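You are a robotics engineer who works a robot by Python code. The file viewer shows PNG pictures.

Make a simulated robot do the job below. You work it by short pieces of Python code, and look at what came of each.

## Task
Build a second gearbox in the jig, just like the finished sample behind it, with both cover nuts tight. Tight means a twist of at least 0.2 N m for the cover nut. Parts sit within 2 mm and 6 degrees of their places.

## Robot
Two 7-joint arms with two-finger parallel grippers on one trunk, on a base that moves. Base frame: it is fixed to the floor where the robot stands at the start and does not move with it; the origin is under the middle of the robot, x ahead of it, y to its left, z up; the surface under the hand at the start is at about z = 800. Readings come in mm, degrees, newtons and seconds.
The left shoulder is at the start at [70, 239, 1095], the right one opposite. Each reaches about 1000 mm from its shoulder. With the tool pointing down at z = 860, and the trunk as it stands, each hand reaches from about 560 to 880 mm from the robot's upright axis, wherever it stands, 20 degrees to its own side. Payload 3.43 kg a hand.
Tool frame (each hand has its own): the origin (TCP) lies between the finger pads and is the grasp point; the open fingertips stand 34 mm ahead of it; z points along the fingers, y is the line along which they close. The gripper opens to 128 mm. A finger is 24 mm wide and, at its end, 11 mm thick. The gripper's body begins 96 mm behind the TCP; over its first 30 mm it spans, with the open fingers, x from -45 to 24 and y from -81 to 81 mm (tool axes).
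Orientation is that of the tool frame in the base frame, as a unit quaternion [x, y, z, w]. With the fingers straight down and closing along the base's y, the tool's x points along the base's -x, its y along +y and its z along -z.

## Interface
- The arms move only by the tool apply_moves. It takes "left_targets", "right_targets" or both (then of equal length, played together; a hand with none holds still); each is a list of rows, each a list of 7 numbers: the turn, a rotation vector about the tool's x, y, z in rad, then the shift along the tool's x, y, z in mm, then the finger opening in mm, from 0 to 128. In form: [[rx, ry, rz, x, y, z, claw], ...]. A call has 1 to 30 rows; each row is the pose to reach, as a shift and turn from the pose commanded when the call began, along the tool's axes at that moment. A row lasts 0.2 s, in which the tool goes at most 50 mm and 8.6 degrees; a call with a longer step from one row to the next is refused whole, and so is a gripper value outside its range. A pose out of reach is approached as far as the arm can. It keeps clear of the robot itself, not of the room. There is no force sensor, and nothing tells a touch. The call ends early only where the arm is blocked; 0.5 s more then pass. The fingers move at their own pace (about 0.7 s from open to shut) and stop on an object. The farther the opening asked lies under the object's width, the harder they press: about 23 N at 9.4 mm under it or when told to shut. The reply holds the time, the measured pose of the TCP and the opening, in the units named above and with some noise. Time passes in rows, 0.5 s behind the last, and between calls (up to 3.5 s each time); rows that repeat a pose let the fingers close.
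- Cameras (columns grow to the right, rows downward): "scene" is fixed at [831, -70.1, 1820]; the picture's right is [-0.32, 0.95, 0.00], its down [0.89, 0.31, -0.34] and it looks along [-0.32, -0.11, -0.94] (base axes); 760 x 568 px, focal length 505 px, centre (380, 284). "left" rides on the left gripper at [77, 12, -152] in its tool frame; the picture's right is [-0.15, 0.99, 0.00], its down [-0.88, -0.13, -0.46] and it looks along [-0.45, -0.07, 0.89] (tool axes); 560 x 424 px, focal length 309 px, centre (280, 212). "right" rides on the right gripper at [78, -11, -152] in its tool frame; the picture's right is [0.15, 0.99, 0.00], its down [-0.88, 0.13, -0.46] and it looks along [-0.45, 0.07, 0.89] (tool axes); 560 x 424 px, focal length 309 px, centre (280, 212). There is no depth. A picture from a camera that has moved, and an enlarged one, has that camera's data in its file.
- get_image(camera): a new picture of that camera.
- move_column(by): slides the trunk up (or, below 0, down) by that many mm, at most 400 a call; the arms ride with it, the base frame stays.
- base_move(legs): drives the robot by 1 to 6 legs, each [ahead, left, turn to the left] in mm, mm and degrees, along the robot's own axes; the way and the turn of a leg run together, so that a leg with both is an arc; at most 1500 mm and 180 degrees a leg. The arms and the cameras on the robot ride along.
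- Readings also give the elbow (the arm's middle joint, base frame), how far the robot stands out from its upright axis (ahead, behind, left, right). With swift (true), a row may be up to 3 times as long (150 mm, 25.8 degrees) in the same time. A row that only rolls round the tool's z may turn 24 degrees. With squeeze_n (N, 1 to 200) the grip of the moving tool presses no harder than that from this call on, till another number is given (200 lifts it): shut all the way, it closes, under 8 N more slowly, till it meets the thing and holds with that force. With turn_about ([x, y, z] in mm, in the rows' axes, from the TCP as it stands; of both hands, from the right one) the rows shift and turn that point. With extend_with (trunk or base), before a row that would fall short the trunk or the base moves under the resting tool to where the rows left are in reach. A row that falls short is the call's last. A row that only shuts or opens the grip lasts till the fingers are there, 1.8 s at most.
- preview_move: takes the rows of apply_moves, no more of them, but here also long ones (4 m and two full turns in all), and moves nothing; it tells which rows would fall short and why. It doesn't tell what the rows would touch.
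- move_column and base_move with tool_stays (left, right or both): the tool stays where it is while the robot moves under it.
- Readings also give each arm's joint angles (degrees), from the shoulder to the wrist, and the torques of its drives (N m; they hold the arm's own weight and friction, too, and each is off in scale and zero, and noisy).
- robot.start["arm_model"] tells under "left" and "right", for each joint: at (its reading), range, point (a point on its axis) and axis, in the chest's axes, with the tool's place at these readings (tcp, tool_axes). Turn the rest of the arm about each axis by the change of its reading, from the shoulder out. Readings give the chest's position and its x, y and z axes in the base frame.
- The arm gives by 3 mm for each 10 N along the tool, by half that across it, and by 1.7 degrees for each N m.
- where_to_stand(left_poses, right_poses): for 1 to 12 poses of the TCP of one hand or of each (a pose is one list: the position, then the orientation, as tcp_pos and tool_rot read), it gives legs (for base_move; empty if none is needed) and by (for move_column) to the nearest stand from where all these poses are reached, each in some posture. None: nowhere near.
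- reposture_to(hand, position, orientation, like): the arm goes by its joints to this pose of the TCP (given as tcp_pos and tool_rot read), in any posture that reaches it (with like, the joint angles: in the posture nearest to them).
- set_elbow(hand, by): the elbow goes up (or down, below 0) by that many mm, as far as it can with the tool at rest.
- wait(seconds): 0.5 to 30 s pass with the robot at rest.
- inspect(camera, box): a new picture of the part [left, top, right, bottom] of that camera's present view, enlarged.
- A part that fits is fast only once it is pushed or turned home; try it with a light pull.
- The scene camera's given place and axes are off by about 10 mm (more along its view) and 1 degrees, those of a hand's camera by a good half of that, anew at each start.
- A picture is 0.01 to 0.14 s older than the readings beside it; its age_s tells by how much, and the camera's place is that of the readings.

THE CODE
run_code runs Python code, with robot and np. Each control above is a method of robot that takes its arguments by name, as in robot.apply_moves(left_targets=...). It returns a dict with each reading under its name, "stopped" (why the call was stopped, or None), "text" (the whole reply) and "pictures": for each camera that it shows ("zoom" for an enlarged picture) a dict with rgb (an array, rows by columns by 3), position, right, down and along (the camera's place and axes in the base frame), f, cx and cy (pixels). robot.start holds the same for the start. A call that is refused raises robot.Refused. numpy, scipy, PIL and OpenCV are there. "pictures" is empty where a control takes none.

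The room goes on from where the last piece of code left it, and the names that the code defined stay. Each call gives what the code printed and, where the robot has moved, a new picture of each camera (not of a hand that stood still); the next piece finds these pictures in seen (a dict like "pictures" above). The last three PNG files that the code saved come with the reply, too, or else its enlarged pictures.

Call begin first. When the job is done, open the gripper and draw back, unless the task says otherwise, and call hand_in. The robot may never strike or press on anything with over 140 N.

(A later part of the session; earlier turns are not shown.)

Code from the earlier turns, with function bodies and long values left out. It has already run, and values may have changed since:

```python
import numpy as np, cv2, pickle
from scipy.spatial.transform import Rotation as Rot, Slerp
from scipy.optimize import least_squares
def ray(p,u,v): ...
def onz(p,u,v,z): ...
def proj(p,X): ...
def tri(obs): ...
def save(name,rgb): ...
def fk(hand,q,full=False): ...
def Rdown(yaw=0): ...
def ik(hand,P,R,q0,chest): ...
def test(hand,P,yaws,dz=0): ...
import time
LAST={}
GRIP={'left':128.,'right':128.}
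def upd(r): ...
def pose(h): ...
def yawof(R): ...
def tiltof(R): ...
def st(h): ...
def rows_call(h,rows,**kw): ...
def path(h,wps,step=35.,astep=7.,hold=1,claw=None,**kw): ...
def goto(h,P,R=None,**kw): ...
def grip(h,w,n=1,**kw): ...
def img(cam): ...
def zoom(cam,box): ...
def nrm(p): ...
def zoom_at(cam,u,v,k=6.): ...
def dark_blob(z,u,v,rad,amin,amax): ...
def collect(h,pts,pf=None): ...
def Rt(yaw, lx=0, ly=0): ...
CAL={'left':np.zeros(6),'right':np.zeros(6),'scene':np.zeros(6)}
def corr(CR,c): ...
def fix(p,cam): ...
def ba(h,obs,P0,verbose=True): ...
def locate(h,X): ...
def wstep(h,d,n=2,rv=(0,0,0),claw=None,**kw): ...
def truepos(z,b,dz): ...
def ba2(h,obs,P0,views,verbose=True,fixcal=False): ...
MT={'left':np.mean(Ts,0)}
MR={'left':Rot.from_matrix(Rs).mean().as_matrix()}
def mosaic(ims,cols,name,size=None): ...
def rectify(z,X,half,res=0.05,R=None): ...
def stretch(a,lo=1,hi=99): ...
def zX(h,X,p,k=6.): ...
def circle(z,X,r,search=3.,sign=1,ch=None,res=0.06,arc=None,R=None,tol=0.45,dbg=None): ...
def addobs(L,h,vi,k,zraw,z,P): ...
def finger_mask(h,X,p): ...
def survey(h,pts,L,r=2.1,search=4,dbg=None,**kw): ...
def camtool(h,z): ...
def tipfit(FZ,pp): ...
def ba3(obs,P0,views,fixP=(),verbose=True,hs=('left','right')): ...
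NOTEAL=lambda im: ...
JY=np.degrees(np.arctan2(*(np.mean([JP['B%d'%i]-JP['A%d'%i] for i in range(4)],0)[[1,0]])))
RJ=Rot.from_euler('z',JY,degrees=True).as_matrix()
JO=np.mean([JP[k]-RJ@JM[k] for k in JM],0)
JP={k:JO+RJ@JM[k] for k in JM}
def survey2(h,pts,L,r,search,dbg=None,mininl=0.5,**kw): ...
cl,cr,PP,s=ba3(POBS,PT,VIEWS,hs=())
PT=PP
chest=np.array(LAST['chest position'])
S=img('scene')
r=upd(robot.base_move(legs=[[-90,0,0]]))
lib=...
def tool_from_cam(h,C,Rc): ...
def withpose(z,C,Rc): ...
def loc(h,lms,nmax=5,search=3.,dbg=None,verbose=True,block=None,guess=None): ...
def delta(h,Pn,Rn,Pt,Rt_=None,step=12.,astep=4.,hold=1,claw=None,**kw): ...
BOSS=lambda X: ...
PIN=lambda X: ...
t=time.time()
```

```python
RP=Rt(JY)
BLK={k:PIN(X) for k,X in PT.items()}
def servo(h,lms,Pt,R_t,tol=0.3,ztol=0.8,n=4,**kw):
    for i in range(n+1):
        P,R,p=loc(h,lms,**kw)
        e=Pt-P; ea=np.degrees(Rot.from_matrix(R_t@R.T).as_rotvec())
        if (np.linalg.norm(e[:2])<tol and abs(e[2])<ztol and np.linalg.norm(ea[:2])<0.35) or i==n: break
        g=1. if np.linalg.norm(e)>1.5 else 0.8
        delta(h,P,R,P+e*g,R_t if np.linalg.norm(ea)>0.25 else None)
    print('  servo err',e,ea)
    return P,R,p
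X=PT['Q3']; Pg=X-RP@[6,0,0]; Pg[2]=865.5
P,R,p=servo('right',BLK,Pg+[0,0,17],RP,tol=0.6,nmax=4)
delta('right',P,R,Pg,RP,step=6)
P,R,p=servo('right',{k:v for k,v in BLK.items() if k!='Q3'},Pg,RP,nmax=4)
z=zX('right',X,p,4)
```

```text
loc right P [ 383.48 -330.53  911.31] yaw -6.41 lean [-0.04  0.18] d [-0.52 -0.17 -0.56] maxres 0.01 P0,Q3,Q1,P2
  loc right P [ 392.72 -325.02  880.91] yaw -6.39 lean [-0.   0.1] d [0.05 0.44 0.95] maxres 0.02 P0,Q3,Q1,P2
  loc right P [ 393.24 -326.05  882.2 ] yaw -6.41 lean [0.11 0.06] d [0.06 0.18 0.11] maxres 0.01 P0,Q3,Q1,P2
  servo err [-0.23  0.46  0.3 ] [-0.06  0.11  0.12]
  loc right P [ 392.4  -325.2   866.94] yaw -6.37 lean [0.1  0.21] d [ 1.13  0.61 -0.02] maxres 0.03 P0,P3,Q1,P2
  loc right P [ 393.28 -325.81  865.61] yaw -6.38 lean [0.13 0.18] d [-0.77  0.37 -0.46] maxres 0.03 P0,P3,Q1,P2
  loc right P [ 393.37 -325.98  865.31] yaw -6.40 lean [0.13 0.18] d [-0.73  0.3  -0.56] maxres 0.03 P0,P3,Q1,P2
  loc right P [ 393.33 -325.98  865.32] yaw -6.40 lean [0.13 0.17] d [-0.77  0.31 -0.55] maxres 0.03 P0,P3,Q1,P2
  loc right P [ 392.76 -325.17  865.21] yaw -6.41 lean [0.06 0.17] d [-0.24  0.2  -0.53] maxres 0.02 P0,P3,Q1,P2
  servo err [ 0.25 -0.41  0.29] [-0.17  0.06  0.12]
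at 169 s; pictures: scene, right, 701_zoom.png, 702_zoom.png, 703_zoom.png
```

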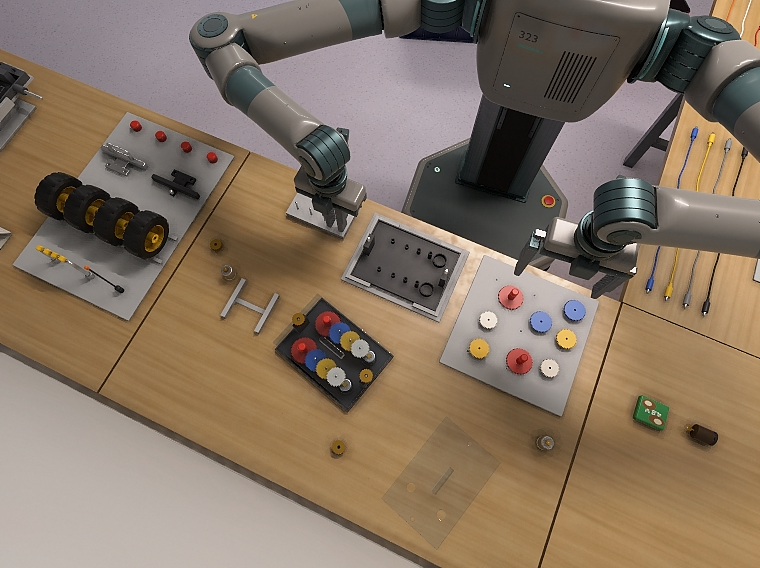

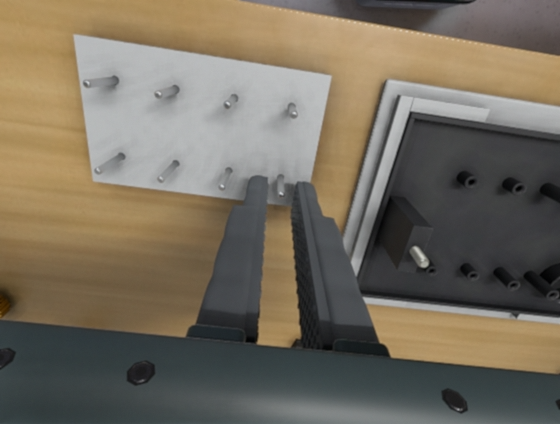

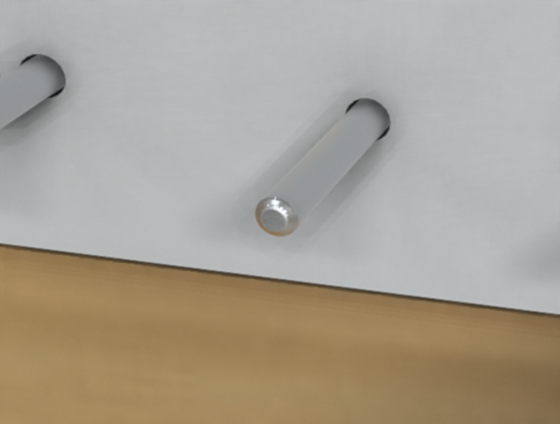

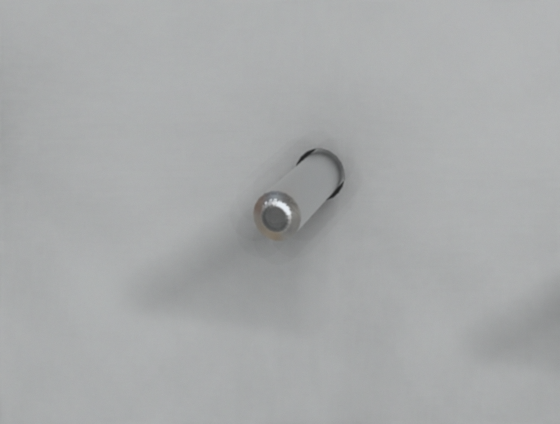

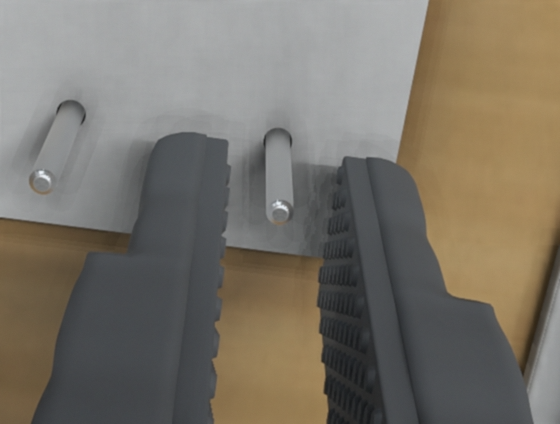

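```python
grip('right',0,2); st('right')
del BLK['Q3']
P,R,p=loc('right',BLK,nmax=4); z1=zX('right',X,p,6)
print('pin in tool',R.T@(X-P))
delta('right',P,R,P+[0,0,16],step=3)
P2,R2,p=loc('right',BLK,nmax=4)
delta('right',P2,R2,P+[0,0,45],step=8); st('right')
P2,R2,p=loc('right',BLK,nmax=4); z2=zX('right',P2+R2@[6,0,55],p,6)
zt=camtool('right',z2)
o=z2['rgb'].copy()
for zz in [50,55,60,65,70]:
    a=proj(zt,[6,0,zz]); cv2.circle(o,(int(a[0]),int(a[1])),1,(255,0,0),-1)
mosaic([z1['rgb'],o],2,'m.png')
```

```text
right P [ 392.5 -324.5  865.2] yaw -6.2 lean [-0.24 -0.22] w 2.4 q [78.2, 62.2, -74.1, 125.5, -91.5, 97.9, -111.2] stop None
  loc right P [ 392.23 -324.93  865.01] yaw -6.38 lean [-0.22 -0.28] d [-0.63  0.09 -0.47] maxres 0.03 P0,P3,Q1,P2
pin in tool [ 5.08 -0.45 22.55]
  loc right P [ 392.58 -324.84  881.19] yaw -6.38 lean [-0.27 -0.24] d [-0.26 -0.05  0.44] maxres 0.01 P0,P3,Q1,P2
right P [ 391.7 -324.3  910.5] yaw -6.2 lean [-0.24 -0.22] w 2.4 q [83.0, 61.9, -72.6, 125.2, -86.3, 101.3, -110.6] stop None
  loc right P [ 391.24 -325.18  910.23] yaw -6.39 lean [-0.24 -0.33] d [-0.11  0.18  0.35] maxres 0.01 P0,P3,Q1,P2
at 172 s; pictures: scene, right, m.png
```

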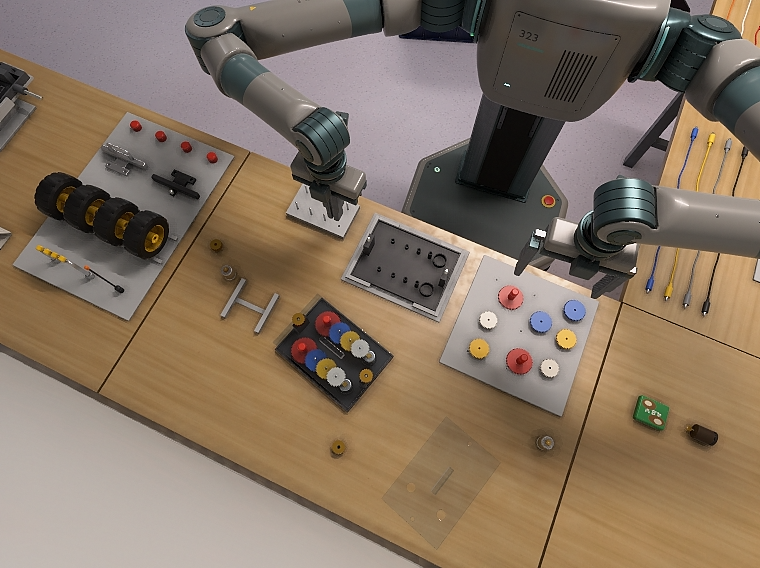

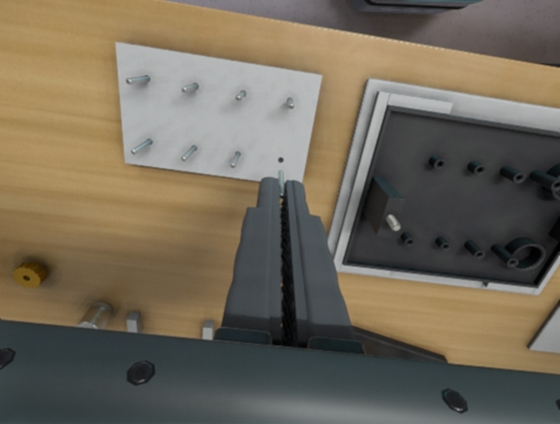

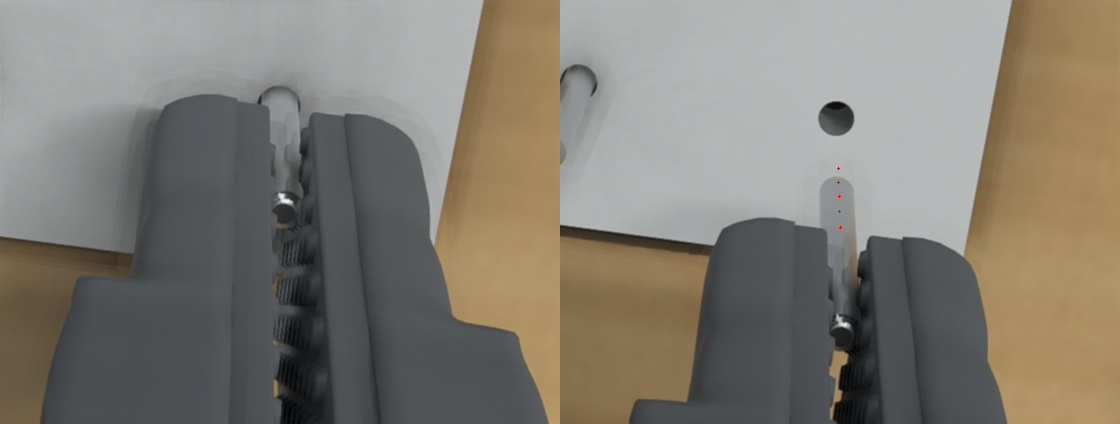

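```python
lib=r'''
def pin_tip(h,x0=5.5,zt=63.5,dbg=None):
    p=camtool(h,img(h)); u,v=proj(p,[x0,0,zt]); z=camtool(h,zoom_at(h,u,v))
    Pb,rr,sc,inl=circle(z,[x0,0,zt],2.0,2.5,sign=0,arc=lambda th:(np.sin(th)>0.05)*1.,tol=0.3,dbg=dbg)
    return Pb,rr,sc,inl,z
'''
open('/workdir/lib10.py','w').write(lib); exec(lib)
dbg=[]
Pb,rr,sc,inl,z=pin_tip('right',dbg=dbg); print(Pb,rr,sc,inl)
print('top',onz(zt,282,333,21.55))
# block top height from the empty hole
for zz in [812,815,818]:
    print(zz,circle(z2,[X[0],X[1],zz],2.15,4,dbg=dbg))
JB={k:BOSS(X) for k,X in JP.items()}
tip=np.array([Pb[0],Pb[1],64.5])
T=JP['B0']+[0,0,1.1]
Ph=T-RP@tip
path('right',[([391,-325,945],RP),([Ph[0],Ph[1],945],RP),(Ph+[0,0,20],RP)],step=25)
P,R,p=loc('right',JB)
Pb,rr,sc,inl,z=pin_tip('right',dbg=dbg); print(Pb,rr,sc,inl)
mosaic(dbg,5,'m.png',(220,220))
```

```text
[ 5.2  -0.17 63.5 ] 1.9952351586163486 0.9232706770713704 1.0
top [ 5.81 -0.15 21.55]
812 (array([ 386.85, -326.24,  812.  ]), np.float64(2.3622553090469025), np.float64(0.7999436783061947), np.float64(1.0))
815 (array([ 385.94, -326.28,  815.  ]), np.float64(2.333868693143378), np.float64(0.8597751123878107), np.float64(1.0))
818 (array([ 385.03, -326.33,  818.  ]), np.float64(2.305972939764462), np.float64(0.9037328656469579), np.float64(1.0))
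  loc right P [ 459.55 -208.56  904.79] yaw -6.31 lean [ 0.12 -0.05] d [-0.1   0.02 -0.78] maxres 0.02 A0,B3,A3,B0,B1
[ 5.2  -0.24 63.5 ] 2.0039176623582384 0.3024952911009969 0.9322033898305084
at 175 s; pictures: scene, right, m.png
```

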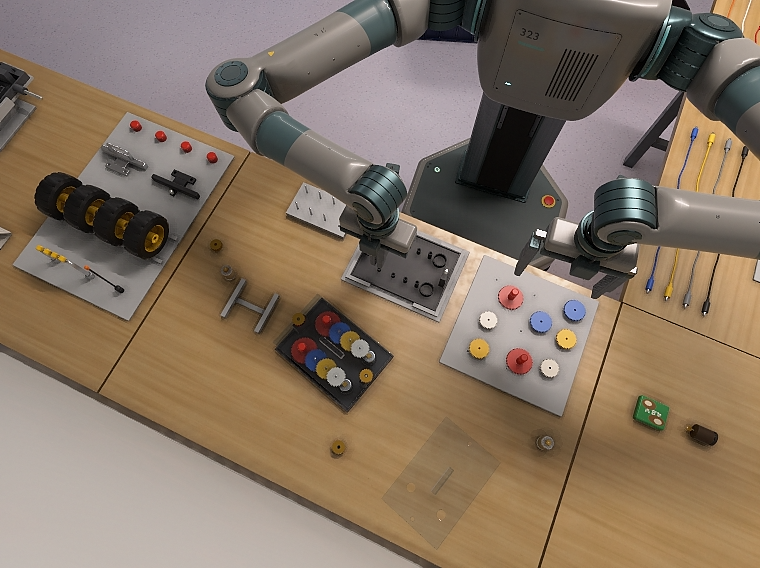

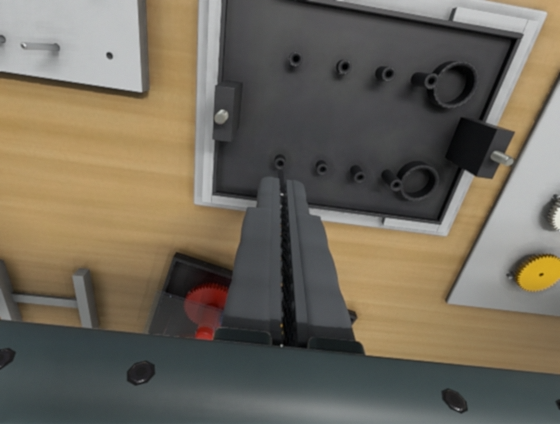

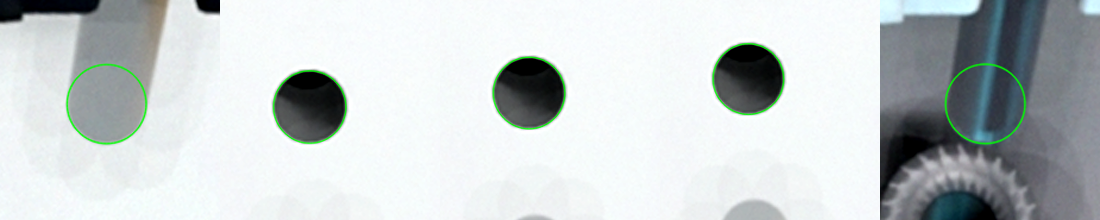

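```python
# left hand rolled so that it looks toward -y; keep its fingers well away from the right hand
Rl=Rdown(0)@Rot.from_euler('x',-35,degrees=True).as_matrix(); print(Rl[:,2])
Rl=Rot.from_euler('x',-35,degrees=True).as_matrix()@Rdown(0); print(Rl[:,2])
Pl=np.array([470,-30,945.])
print('cam',Pl+Rl@[79.5,15.6,-163],'tips',Pl+Rl@[0,-75,34],Pl+Rl@[0,75,34],'body',Pl+Rl@[0,81,-96],Pl+Rl@[0,-81,-96])
path('left',[([470,60,1000],Rl),(Pl,Rl)],claw=128); st('left')
Pl_,Rl_,pl=loc('left',JB)
P,R,p=loc('right',JB)
u,v=proj(pl,P+R@[5,0,55]); zl=withpose(zoom_at('left',u,v),*nrm(pl))
o=zl['rgb'].copy()
for zz in [34,44,54,64]:
    a=proj(zl,P+R@[5.2,-0.2,zz]); cv2.circle(o,(int(a[0]),int(a[1])),1,(255,0,0),-1)
mosaic([stretch(o,0.5,97)],1,'m.png',(1120,848))
```

```text
[ 0.    0.57 -0.82]
[ 0.   -0.57 -0.82]
cam [ 390.5    76.27 1069.57] tips [ 470.   -110.94  960.17] [470.    11.93 874.13] body [470.    91.41 977.18] [ 470.    -41.29 1070.1 ]
left P [471.6 -29.1 942. ] yaw -0.2 lean [ -0.25 -32.88] w 128.1 q [91.6, 30.3, -86.4, 108.6, -79.7, 59.4, -103.6] stop None
  loc left P [470.64 -31.27 943.03] yaw -0.21 lean [ -0.25 -32.89] d [-0.45 -1.2   0.88] maxres 0.02 A0,B3,A3,B0,B1
  loc right P [ 459.54 -209.23  904.99] yaw -6.31 lean [ 0.13 -0.05] d [-0.02 -0.16 -0.73] maxres 0.03 A0,B3,A3,B0,B1
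at 178 s; pictures: scene, left, m.png
```

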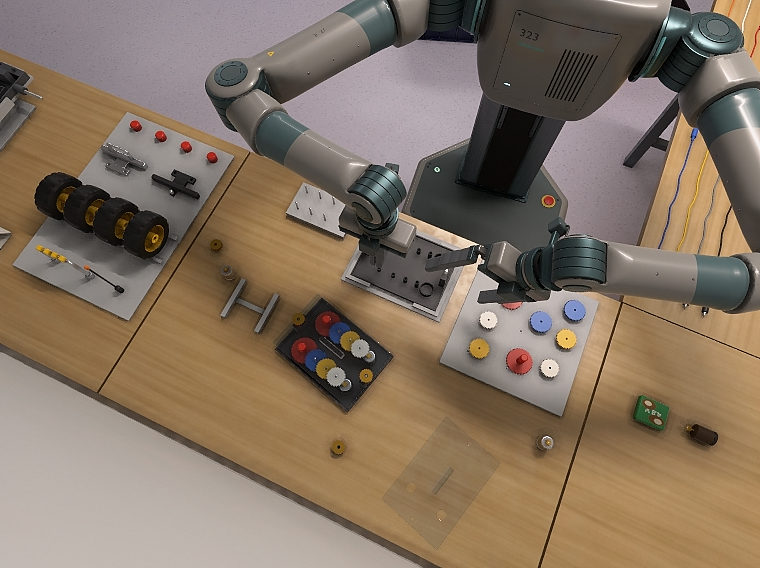

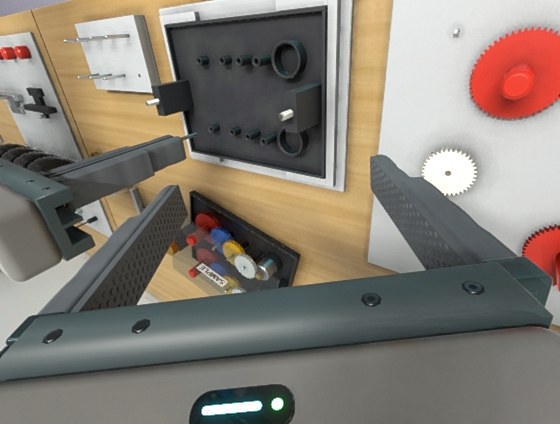

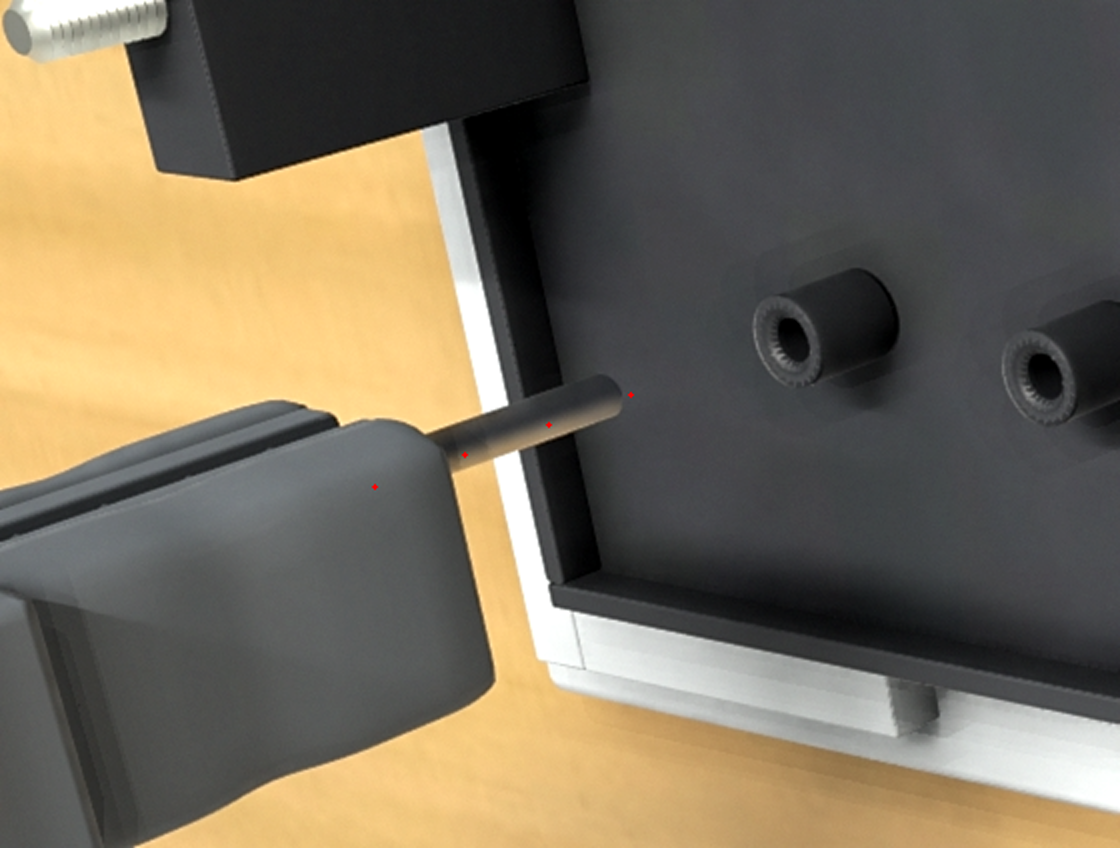

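```python
Xw,e=tri([(zl,607/2,396/2),(withpose(z,*nrm(p)),*proj(z,Pb))]); print(R.T@(Xw-P),e)
Pb,rr,sc,inl,z=pin_tip('right',5.9,61.4); print(Pb,inl)
tip=np.array([Pb[0],Pb[1],62.4]); Ph=T-RP@tip
J2={k:v for k,v in JB.items() if k!='B0'}
P,R,p=servo('right',J2,Ph+[0,0,2.5],RP,tol=0.45,nmax=4)
print('tip err',P+R@tip-T)
def side(X,k=6,lms=None):
    u,v=proj(pl,X); return withpose(zoom_at('left',u,v,k),*nrm(pl))
a1=side(T+[0,0,10]); b1=zX('right',T,p)
delta('right',P,R,P+[0,0,-7],step=1.5)
P,R,p=loc('right',J2,nmax=4); print('tip err',P+R@tip-T)
a2=side(T+[0,0,10]); b2=zX('right',T,p)
mosaic([stretch(i['rgb'],0.5,95) for i in (a1,b1,a2,b2)],2,'m.png')
```

```text
[ 5.91 -0.37 61.28] [np.float64(0.05468054423462342), np.float64(0.05468054423474984)]
[ 6.11 -0.35 61.4 ] 0.7966101694915254
  loc right P [ 459.54 -209.22  905.01] yaw -6.31 lean [ 0.13 -0.06] d [-0.02 -0.11 -0.71] maxres 0.03 A0,B3,A3,B1
  loc right P [ 460.63 -210.28  887.45] yaw -6.31 lean [ 0.15 -0.  ] d [-0.31 -0.68  0.22] maxres 0.02 A0,B3,A3,B1
  loc right P [ 461.69 -208.47  885.71] yaw -6.32 lean [ 0.08 -0.05] d [ 0.27 -0.07 -0.99] maxres 0.02 A0,B3,A3,B1
  loc right P [ 461.2  -208.95  886.92] yaw -6.34 lean [ 0.18 -0.01] d [-0.66 -0.05 -0.53] maxres 0.03 A0,B3,A3,B1
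  servo err [-0.32  0.09 -0.53] [0.01 0.18 0.05]
tip err [ 0.52 -0.1   3.01]
  loc right P [ 460.83 -208.7   879.47] yaw -6.40 lean [ 0.12 -0.05] d [-1.05 -0.02 -0.53] maxres 0.02 A0,B3,A3,B1
tip err [ 0.08  0.11 -4.44]
at 182 s; pictures: scene, right, m.png
```

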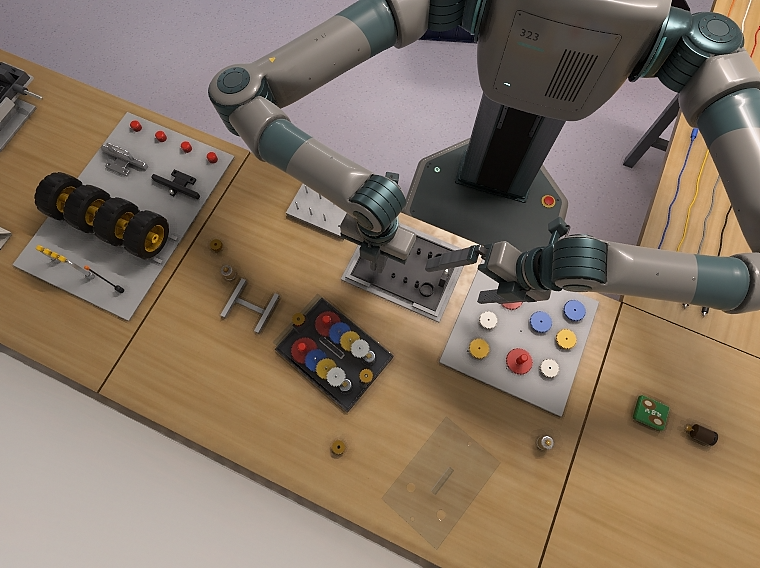

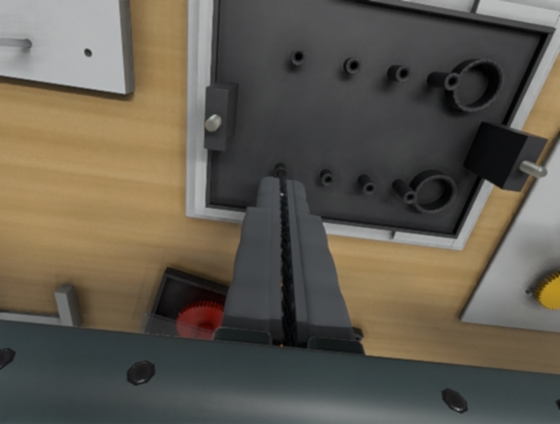

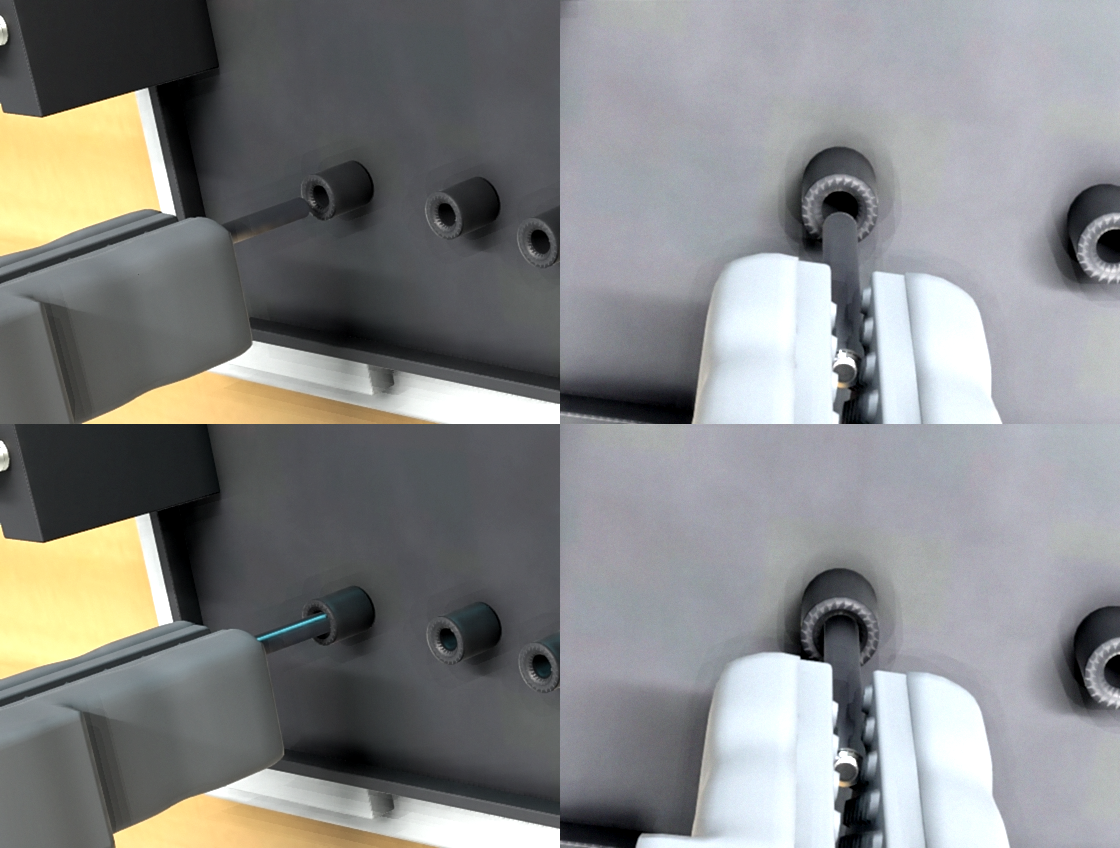

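```python
cmdz=0; z0=P[2]
for i in range(5):
    delta('right',P,R,P+[0,0,-2],step=1); cmdz-=2
    P,R,p=loc('right',J2,nmax=4,verbose=False); print(cmdz,'dz %.2f'%(P[2]-z0),'tip',P+R@tip-T,'lean',tiltof(R),LAST['right_joint torques'])
    if P[2]-z0-cmdz>3: break
a2=side(T+[0,0,10]); b2=zX('right',T,p)
mosaic([stretch(i['rgb'],0.5,95) for i in (a2,b2)],2,'m.png')
```

```text
-2 dz -1.68 tip [-0.23  0.14 -6.11] lean [ 0.11 -0.11] [16.55, 2.34, 11.66, 0.87, -0.07, -0.23, 0.09]
-4 dz -3.82 tip [-0.18 -0.23 -8.26] lean [0.12 0.02] [16.58, 3.45, 11.63, 0.93, -0.18, 0.05, 0.06]
-6 dz -5.57 tip [  0.08   0.03 -10.01] lean [ 0.12 -0.02] [16.65, 1.69, 11.83, 0.67, -0.36, -0.13, 0.07]
-8 dz -7.01 tip [ -0.06   0.17 -11.45] lean [ 0.16 -0.17] [16.04, 2.63, 11.19, 1.1, -0.01, -0.25, 0.08]
-10 dz -7.10 tip [ -0.08   0.15 -11.54] lean [ 0.13 -0.02] [14.53, 3.39, 9.53, 0.56, -0.15, 0.1, 0.06]
at 186 s; pictures: scene, right, m.png
```

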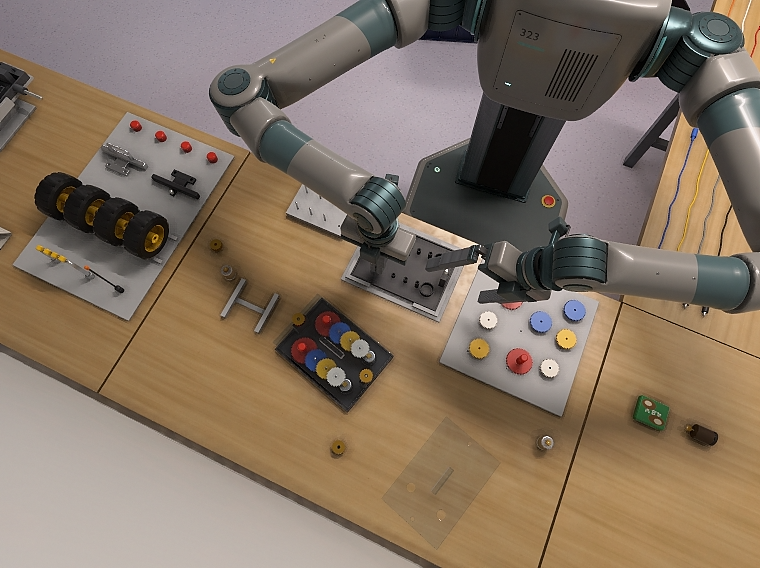

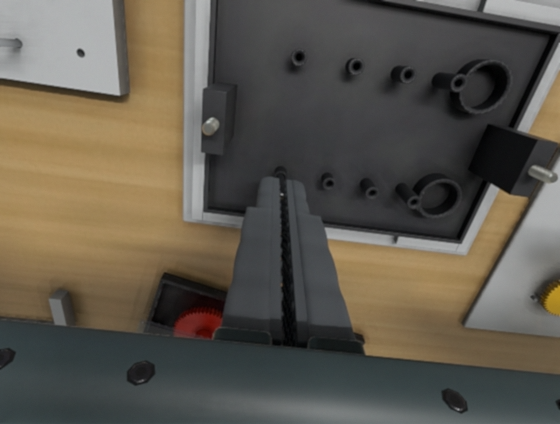

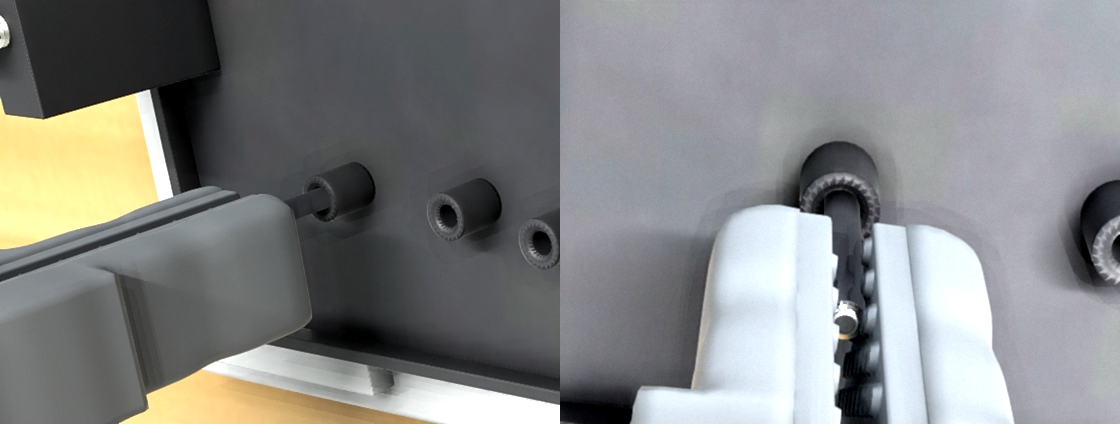

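```python
for i in range(1):
    delta('right',P,R,P+[0,0,-2],step=1); cmdz-=2
    P,R,p=loc('right',J2,nmax=4,verbose=False); print(cmdz,'dz %.2f'%(P[2]-z0),'tip',P+R@tip-T,'lean',tiltof(R),LAST['right_joint torques'])
delta('right',P,R,P+[0,0,4],step=2); cmdz+=4
P,R,p=loc('right',J2,nmax=4,verbose=False); print(cmdz,'dz %.2f'%(P[2]-z0),'tip',P+R@tip-T,LAST['right_joint torques'])
grip('right',14,2)
delta('right',P,R,P+[0,0,30],step=10)
P,R,p=loc('right',J2,nmax=4)
dbg=[]
b2=zX2=withpose(zoom_at('right',*proj(p,T+[0,0,20])),*nrm(p))
Pp,rr,sc,inl=circle(b2,[T[0],T[1],849.8],1.98,3,sign=0,tol=.3,dbg=dbg); print(Pp-T,rr,sc,inl)
Pl_,Rl_,pl=loc('left',J2)
a2=side(T+[0,0,15]); Pq,rr,sc,inl=circle(a2,[T[0],T[1],849.8],1.0,3,sign=0,tol=.3,dbg=dbg); print(Pq-T,rr,sc,inl)
mosaic([stretch(i['rgb'],0.5,99) for i in (a2,b2)]+dbg,2,'m.png',(560,424))
```

```text
-12 dz -7.15 tip [ -0.04   0.23 -11.61] lean [ 0.28 -0.06] [13.16, 2.9, 7.63, 0.42, -0.09, -0.39, 0.05]
-8 dz -7.20 tip [  0.07   0.17 -11.61] [16.41, 1.66, 10.57, 0.75, -0.77, -0.34, 0.09]
  loc right P [ 461.13 -208.81  900.8 ] yaw -6.39 lean [-0.17 -0.08] d [-0.41  0.46  0.07] maxres 0.01 A0,B3,A3,B1
[ 0.74  0.16 28.3 ] 2.0388161334099375 0.9065051499944309 1.0
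  loc left P [470.44 -31.97 943.09] yaw -0.26 lean [ -0.24 -32.9 ] d [-0.58 -1.41  0.92] maxres 0.03 A0,B3,A3,B1,A1
[-0.34 -1.59 28.3 ] 0.954080026837158 0.6655155931830573 0.5166666666666666
at 189 s; pictures: scene, right, m.png
```

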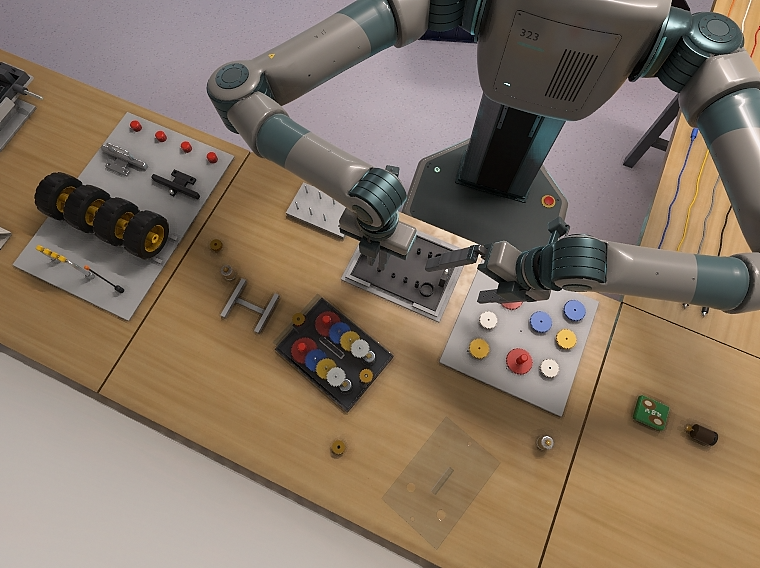

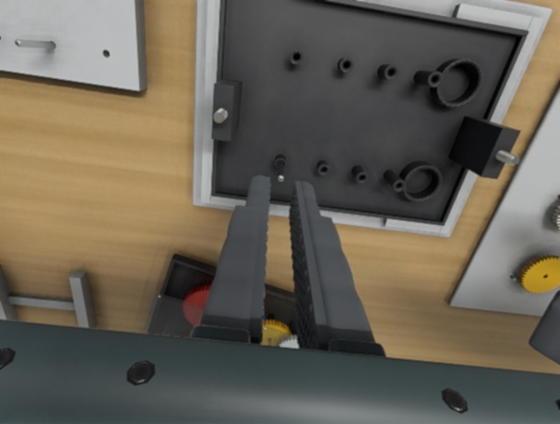

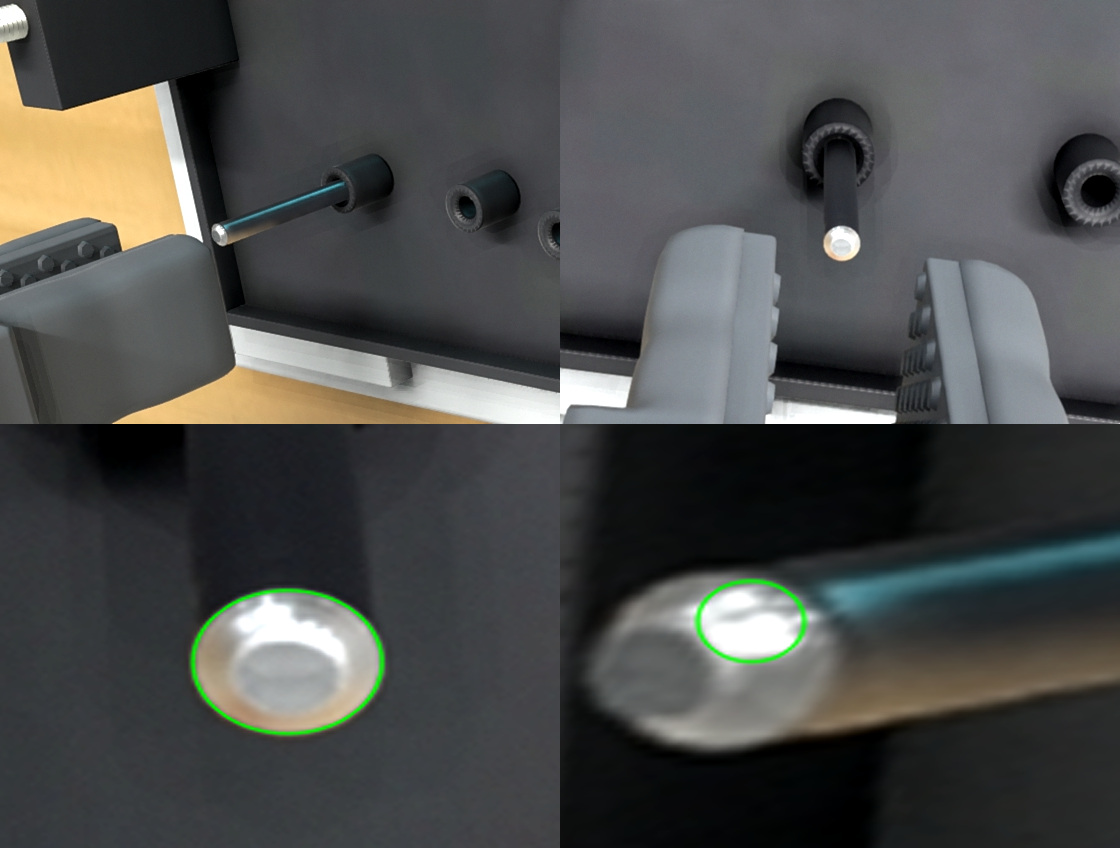

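```python
lib=r'''
def zp(h,p,X,k=6.):
    return withpose(zoom_at(h,*proj(p,X),k),*nrm(p))
def JW(x,y,z): return JO*[1,1,0]+RJ@np.array([x,y,z],float)
def toJ(X): return RJ.T@(np.array(X)-JO*[1,1,0])
'''
open('/workdir/lib11.py','w').write(lib); exec(lib)
s1,_=tri([(p,220,116),(pl,150,102)]); s2,_=tri([(p,513,158),(pl,284,117)]); print(s1,toJ(s1),s2,toJ(s2))
Xq=tri([(b2,*proj(b2,Pp)),(a2,220,234)]); print('pin top',Xq)
ims=[]
for hh,pp in (('right',p),('left',pl)):
    for X in (s1,s2): ims.append(stretch(rectify(zp(hh,pp,X),X,8,0.05),0.5,99.8))
for hh,pp in (('right',p),('left',pl)):
    for sx in (-36,36): X=JW(sx,110,822); ims.append(stretch(rectify(zp(hh,pp,X),X,20,0.125),0.5,99))
mosaic(ims,4,'m.png',(300,300))
path('left',[([470,60,1000],Rl),([480,130,1000],Rt(0))]); st('left')
```

```text
[ 413.61 -244.09  864.63] [ -1.02 -39.84 864.63] [433.29 -71.22 865.12] [ -0.4  134.14 865.12]
pin top (array([ 454.8 , -208.41,  851.46]), [np.float64(0.09797806740836265), np.float64(0.09797806740836382)])
left P [ 478.2  128.3 1003.1] yaw -0.0 lean [ 0.   -0.23] w 128.1 q [107.5, 32.3, -92.8, 105.2, -74.2, 92.2, -107.2] stop None
at 192 s; pictures: scene, left, m.png
```

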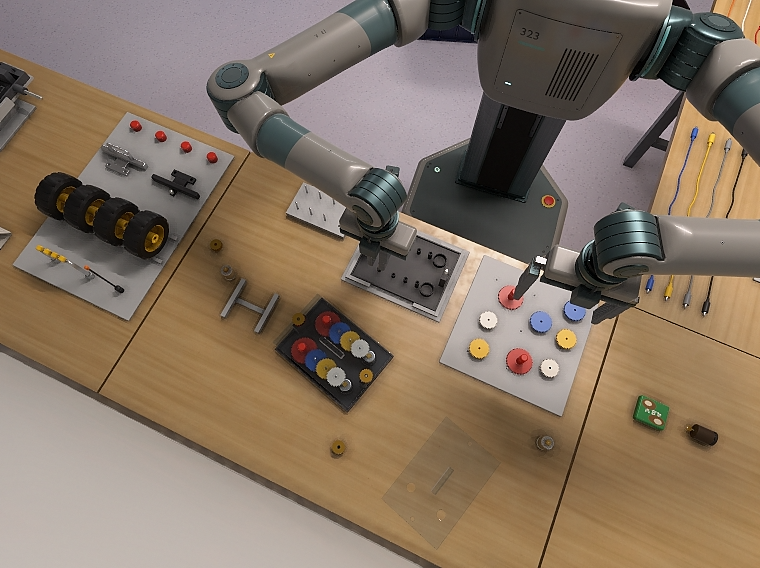

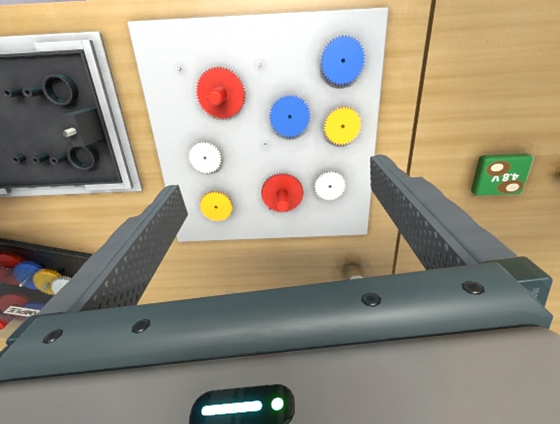

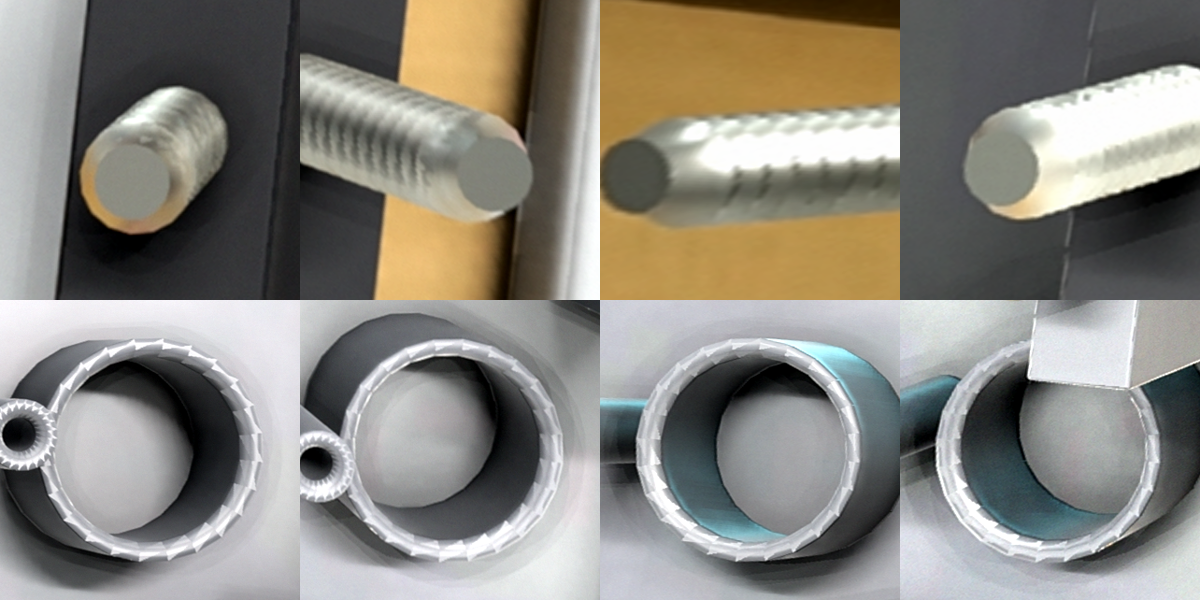

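```python
S1,e1=tri([(p,*proj(p,s1+[1.65,-0.91,0])),(pl,*proj(pl,s1+[1.33,-6.13,0]))]); S2,e2=tri([(p,*proj(p,s2+[1.28,2.4,0])),(pl,*proj(pl,s2+[1.07,-2.61,0]))])
print(toJ(S1),e1,toJ(S2),e2)
lib=r'''
STUD=lambda X:(X,2.0,dict(sign=0,tol=0.3))
HOLE=lambda X:(X,2.33,dict())
XOBS={}
def note_extra(h,p):
    for k,X,r,kw in [('S1',S1,2.0,dict(sign=0,tol=.3)),('S2',S2,2.0,dict(sign=0,tol=.3)),('MA',JW(-36,110,821),12.2,dict(ch=NOTEAL,res=0.1,tol=0.6)),('MB',JW(36,110,821),12.2,dict(ch=NOTEAL,res=0.1,tol=0.6))]:
        if not finger_mask(h,X,p): continue
        z=zp(h,p,X); Q,rr,sc,inl=circle(z,X,r,2.,**kw)
        if inl>0.5: XOBS.setdefault(k,[]).append((z,*proj(z,Q),rr,inl))
def pick_pin(k):
    h='right'; X=PT[k]; Pg=X-RP@[6,0,0]; Pg[2]=865.5
    Pn=pose(h)[0]
    path(h,[([Pn[0],Pn[1],max(Pn[2],925)],RP),([Pg[0],Pg[1],925],RP),(Pg+[0,0,22],RP)],claw=14,step=30)
    P,R,p=servo(h,BLK,Pg+[0,0,17],RP,tol=1.2,ztol=6,nmax=3,verbose=False)
    BLK.pop(k,None)
    delta(h,P,R,Pg,RP,step=6)
    P,R,p=servo(h,BLK,Pg,RP,tol=0.55,n=3,nmax=4,verbose=False)
    grip(h,0,2); w=LAST['right_gripper_width']
    P,R,p=loc(h,BLK,nmax=4,verbose=False); print('width',w,'pin in tool',R.T@(X-P)); zt=P[2]-803.7
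    assert 1.5<w<4.5
    delta(h,P,R,P+[0,0,15],step=3,hold=0)
    delta(h,P,R,P+[0,0,20],step=10)
    dbg=[]; Pb,rr,sc,inl,z=pin_tip(h,5.9,zt,dbg); print('tip',Pb,rr,sc,inl)
    BLK[k+'h']=HOLE(np.array([X[0],X[1],ZBLK]))
    return Pb+[0,0,1],z,inl
def place_pin(k,tip):
    h='right'; T=JP[k]+[0,0,1.1]; Ph=T-RP@tip; Pn=pose(h)[0]
    path(h,[([Pn[0],Pn[1],945],RP),([Ph[0],Ph[1],945],RP),(Ph+[0,0,14],RP)],step=28)
    P,R,p=loc(h,JB,nmax=4,verbose=False); note_extra(h,p)
    JB.pop(k,None)
    delta(h,P,R,Ph+[0,0,3],RP,step=4)
    P,R,p=servo(h,JB,Ph+[0,0,3],RP,tol=0.55,ztol=1.3,nmax=4,verbose=False)
    e=P+R@tip-T; print('tip err',e); b1=zp(h,p,T)
    assert np.linalg.norm(e[:2])<1.0
    zt=P[2]-e[2]-4.5
    delta(h,P,R,[P[0]-e[0]*.5,P[1]-e[1]*.5,zt],step=1.5)
    P,R,p=loc(h,JB,nmax=4,verbose=False); e=P+R@tip-T; print('entered',e)
    assert e[2]<-3 and np.linalg.norm(e[:2])<1.0
    zb=810-T[2]
    delta(h,P,R,P+[0,0,zb+1.5-e[2]],step=2)
    P,R,p=loc(h,JB,nmax=4,verbose=False); e=P+R@tip-T; print('near bottom',e,zb)
    assert e[2]<zb+4
    delta(h,P,R,P+[0,0,zb-4.-e[2]],step=1.5)
    P,R,p=loc(h,JB,nmax=4,verbose=False); e=P+R@tip-T; print('pressed',e,'bottom z %.2f'%(T[2]+e[2]),LAST['right_joint torques'][:3])
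    delta(h,P,R,P+[0,0,3.3],step=2)
    grip(h,14,2)
    delta(h,P,R,P+[0,0,32],step=10)
    P,R,p=loc(h,JB,nmax=4,verbose=False); note_extra(h,p)
    b2=zp(h,p,T*[1,1,0]+[0,0,845]); Pp,rr,sc,inl=circle(b2,[T[0],T[1],851.45],1.98,3,sign=0,tol=.3); print('top off',(Pp-T)[:2],rr,inl)
    return b1,b2
'''
open('/workdir/lib12.py','w').write(lib); exec(lib)
JB.pop('B0',None)
path('right',[([460,-209,925],RP),([390,-345,925],RP),([390,-350,890],RP)],step=30)
P,R,p=loc('right',BLK); X=PT['Q3']; z=zp('right',p,[X[0],X[1],812]); Q,rr,sc,inl=circle(z,[X[0],X[1],812],2.33,3); o,d=ray(z,*proj(z,Q)); s_=((X-o)[:2]@d[:2])/(d[:2]@d[:2]); print(o+d*s_,X,rr); ZBLK=(o+d*s_)[2]
BLK['Q3h']=HOLE(np.array([X[0],X[1],ZBLK]))
tip,z,inl=pick_pin('Q2')
save('m.png',z['rgb'])
```

```text
[ -0.04 -39.98 868.32] [np.float64(0.049933884147840224), np.float64(0.04993388414781113)] [  0.   133.95 868.36] [np.float64(0.012021637135994929), np.float64(0.012021637136059738)]
  loc right P [ 389.16 -350.6   890.39] yaw -6.36 lean [0.26 0.16] d [-0.01  0.71  0.21] maxres 0.01 P0,P3,Q1,P2,Q0
[ 387.04 -324.91  813.16] [ 387.04 -324.93  842.48] 2.385445413370391
  servo err [-0.27  0.37 -5.14] [ 0.01 -0.34  0.13]
  servo err [ 0.35  0.42 -0.05] [-0.28  0.18  0.09]
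width 2.7 pin in tool [ 6.41  0.15 23.72]
tip [ 6.52 -0.22 62.53] 1.9808065515746156 0.9009737847168806 1.0
at 203 s; pictures: scene, right, m.png
```

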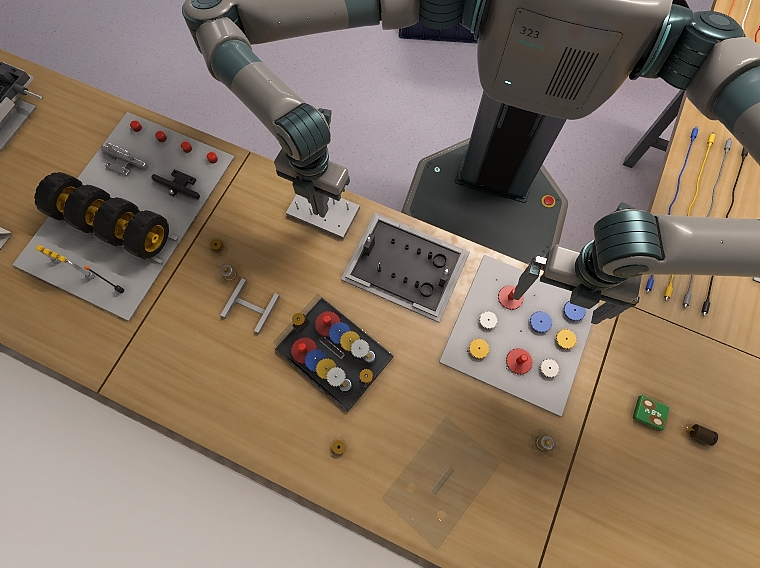

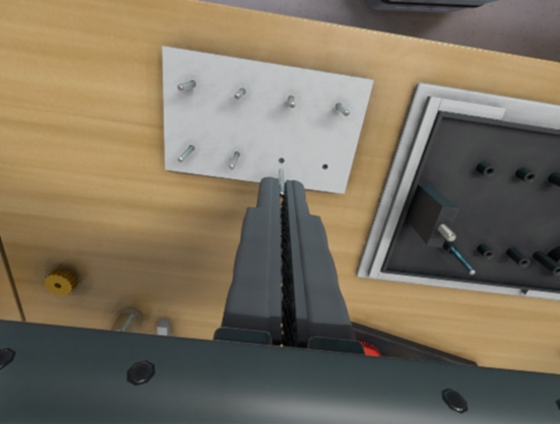

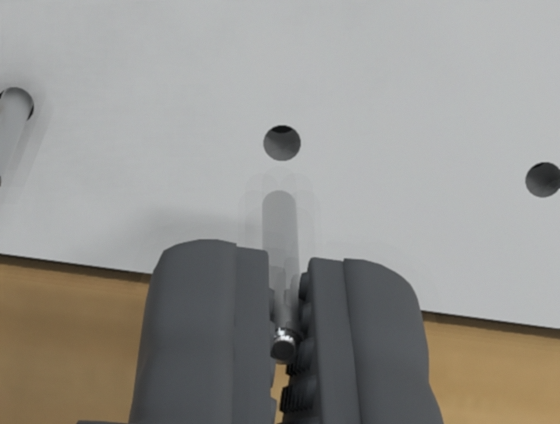

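```python
JB['S1']=STUD(S1); JB['S2']=STUD(S2)
b1,b2=place_pin('B1',tip)
mosaic([stretch(i['rgb'],0.5,97) for i in (b1,b2)],2,'m.png')
```

```text
servo err [-0.39 -0.31 -0.37] [0.23 0.03 0.11]
tip err [0.43 0.06 3.37]
entered [ 0.17  0.26 -4.57]
near bottom [ 0.15  0.36 -9.27] -11.497134067298589
pressed [  0.11   0.37 -12.28] bottom z 809.22 [15.12, 1.61, 9.13]
top off [-0.16  0.16] 2.0203353357665965 1.0
at 215 s; pictures: scene, right, m.png
```

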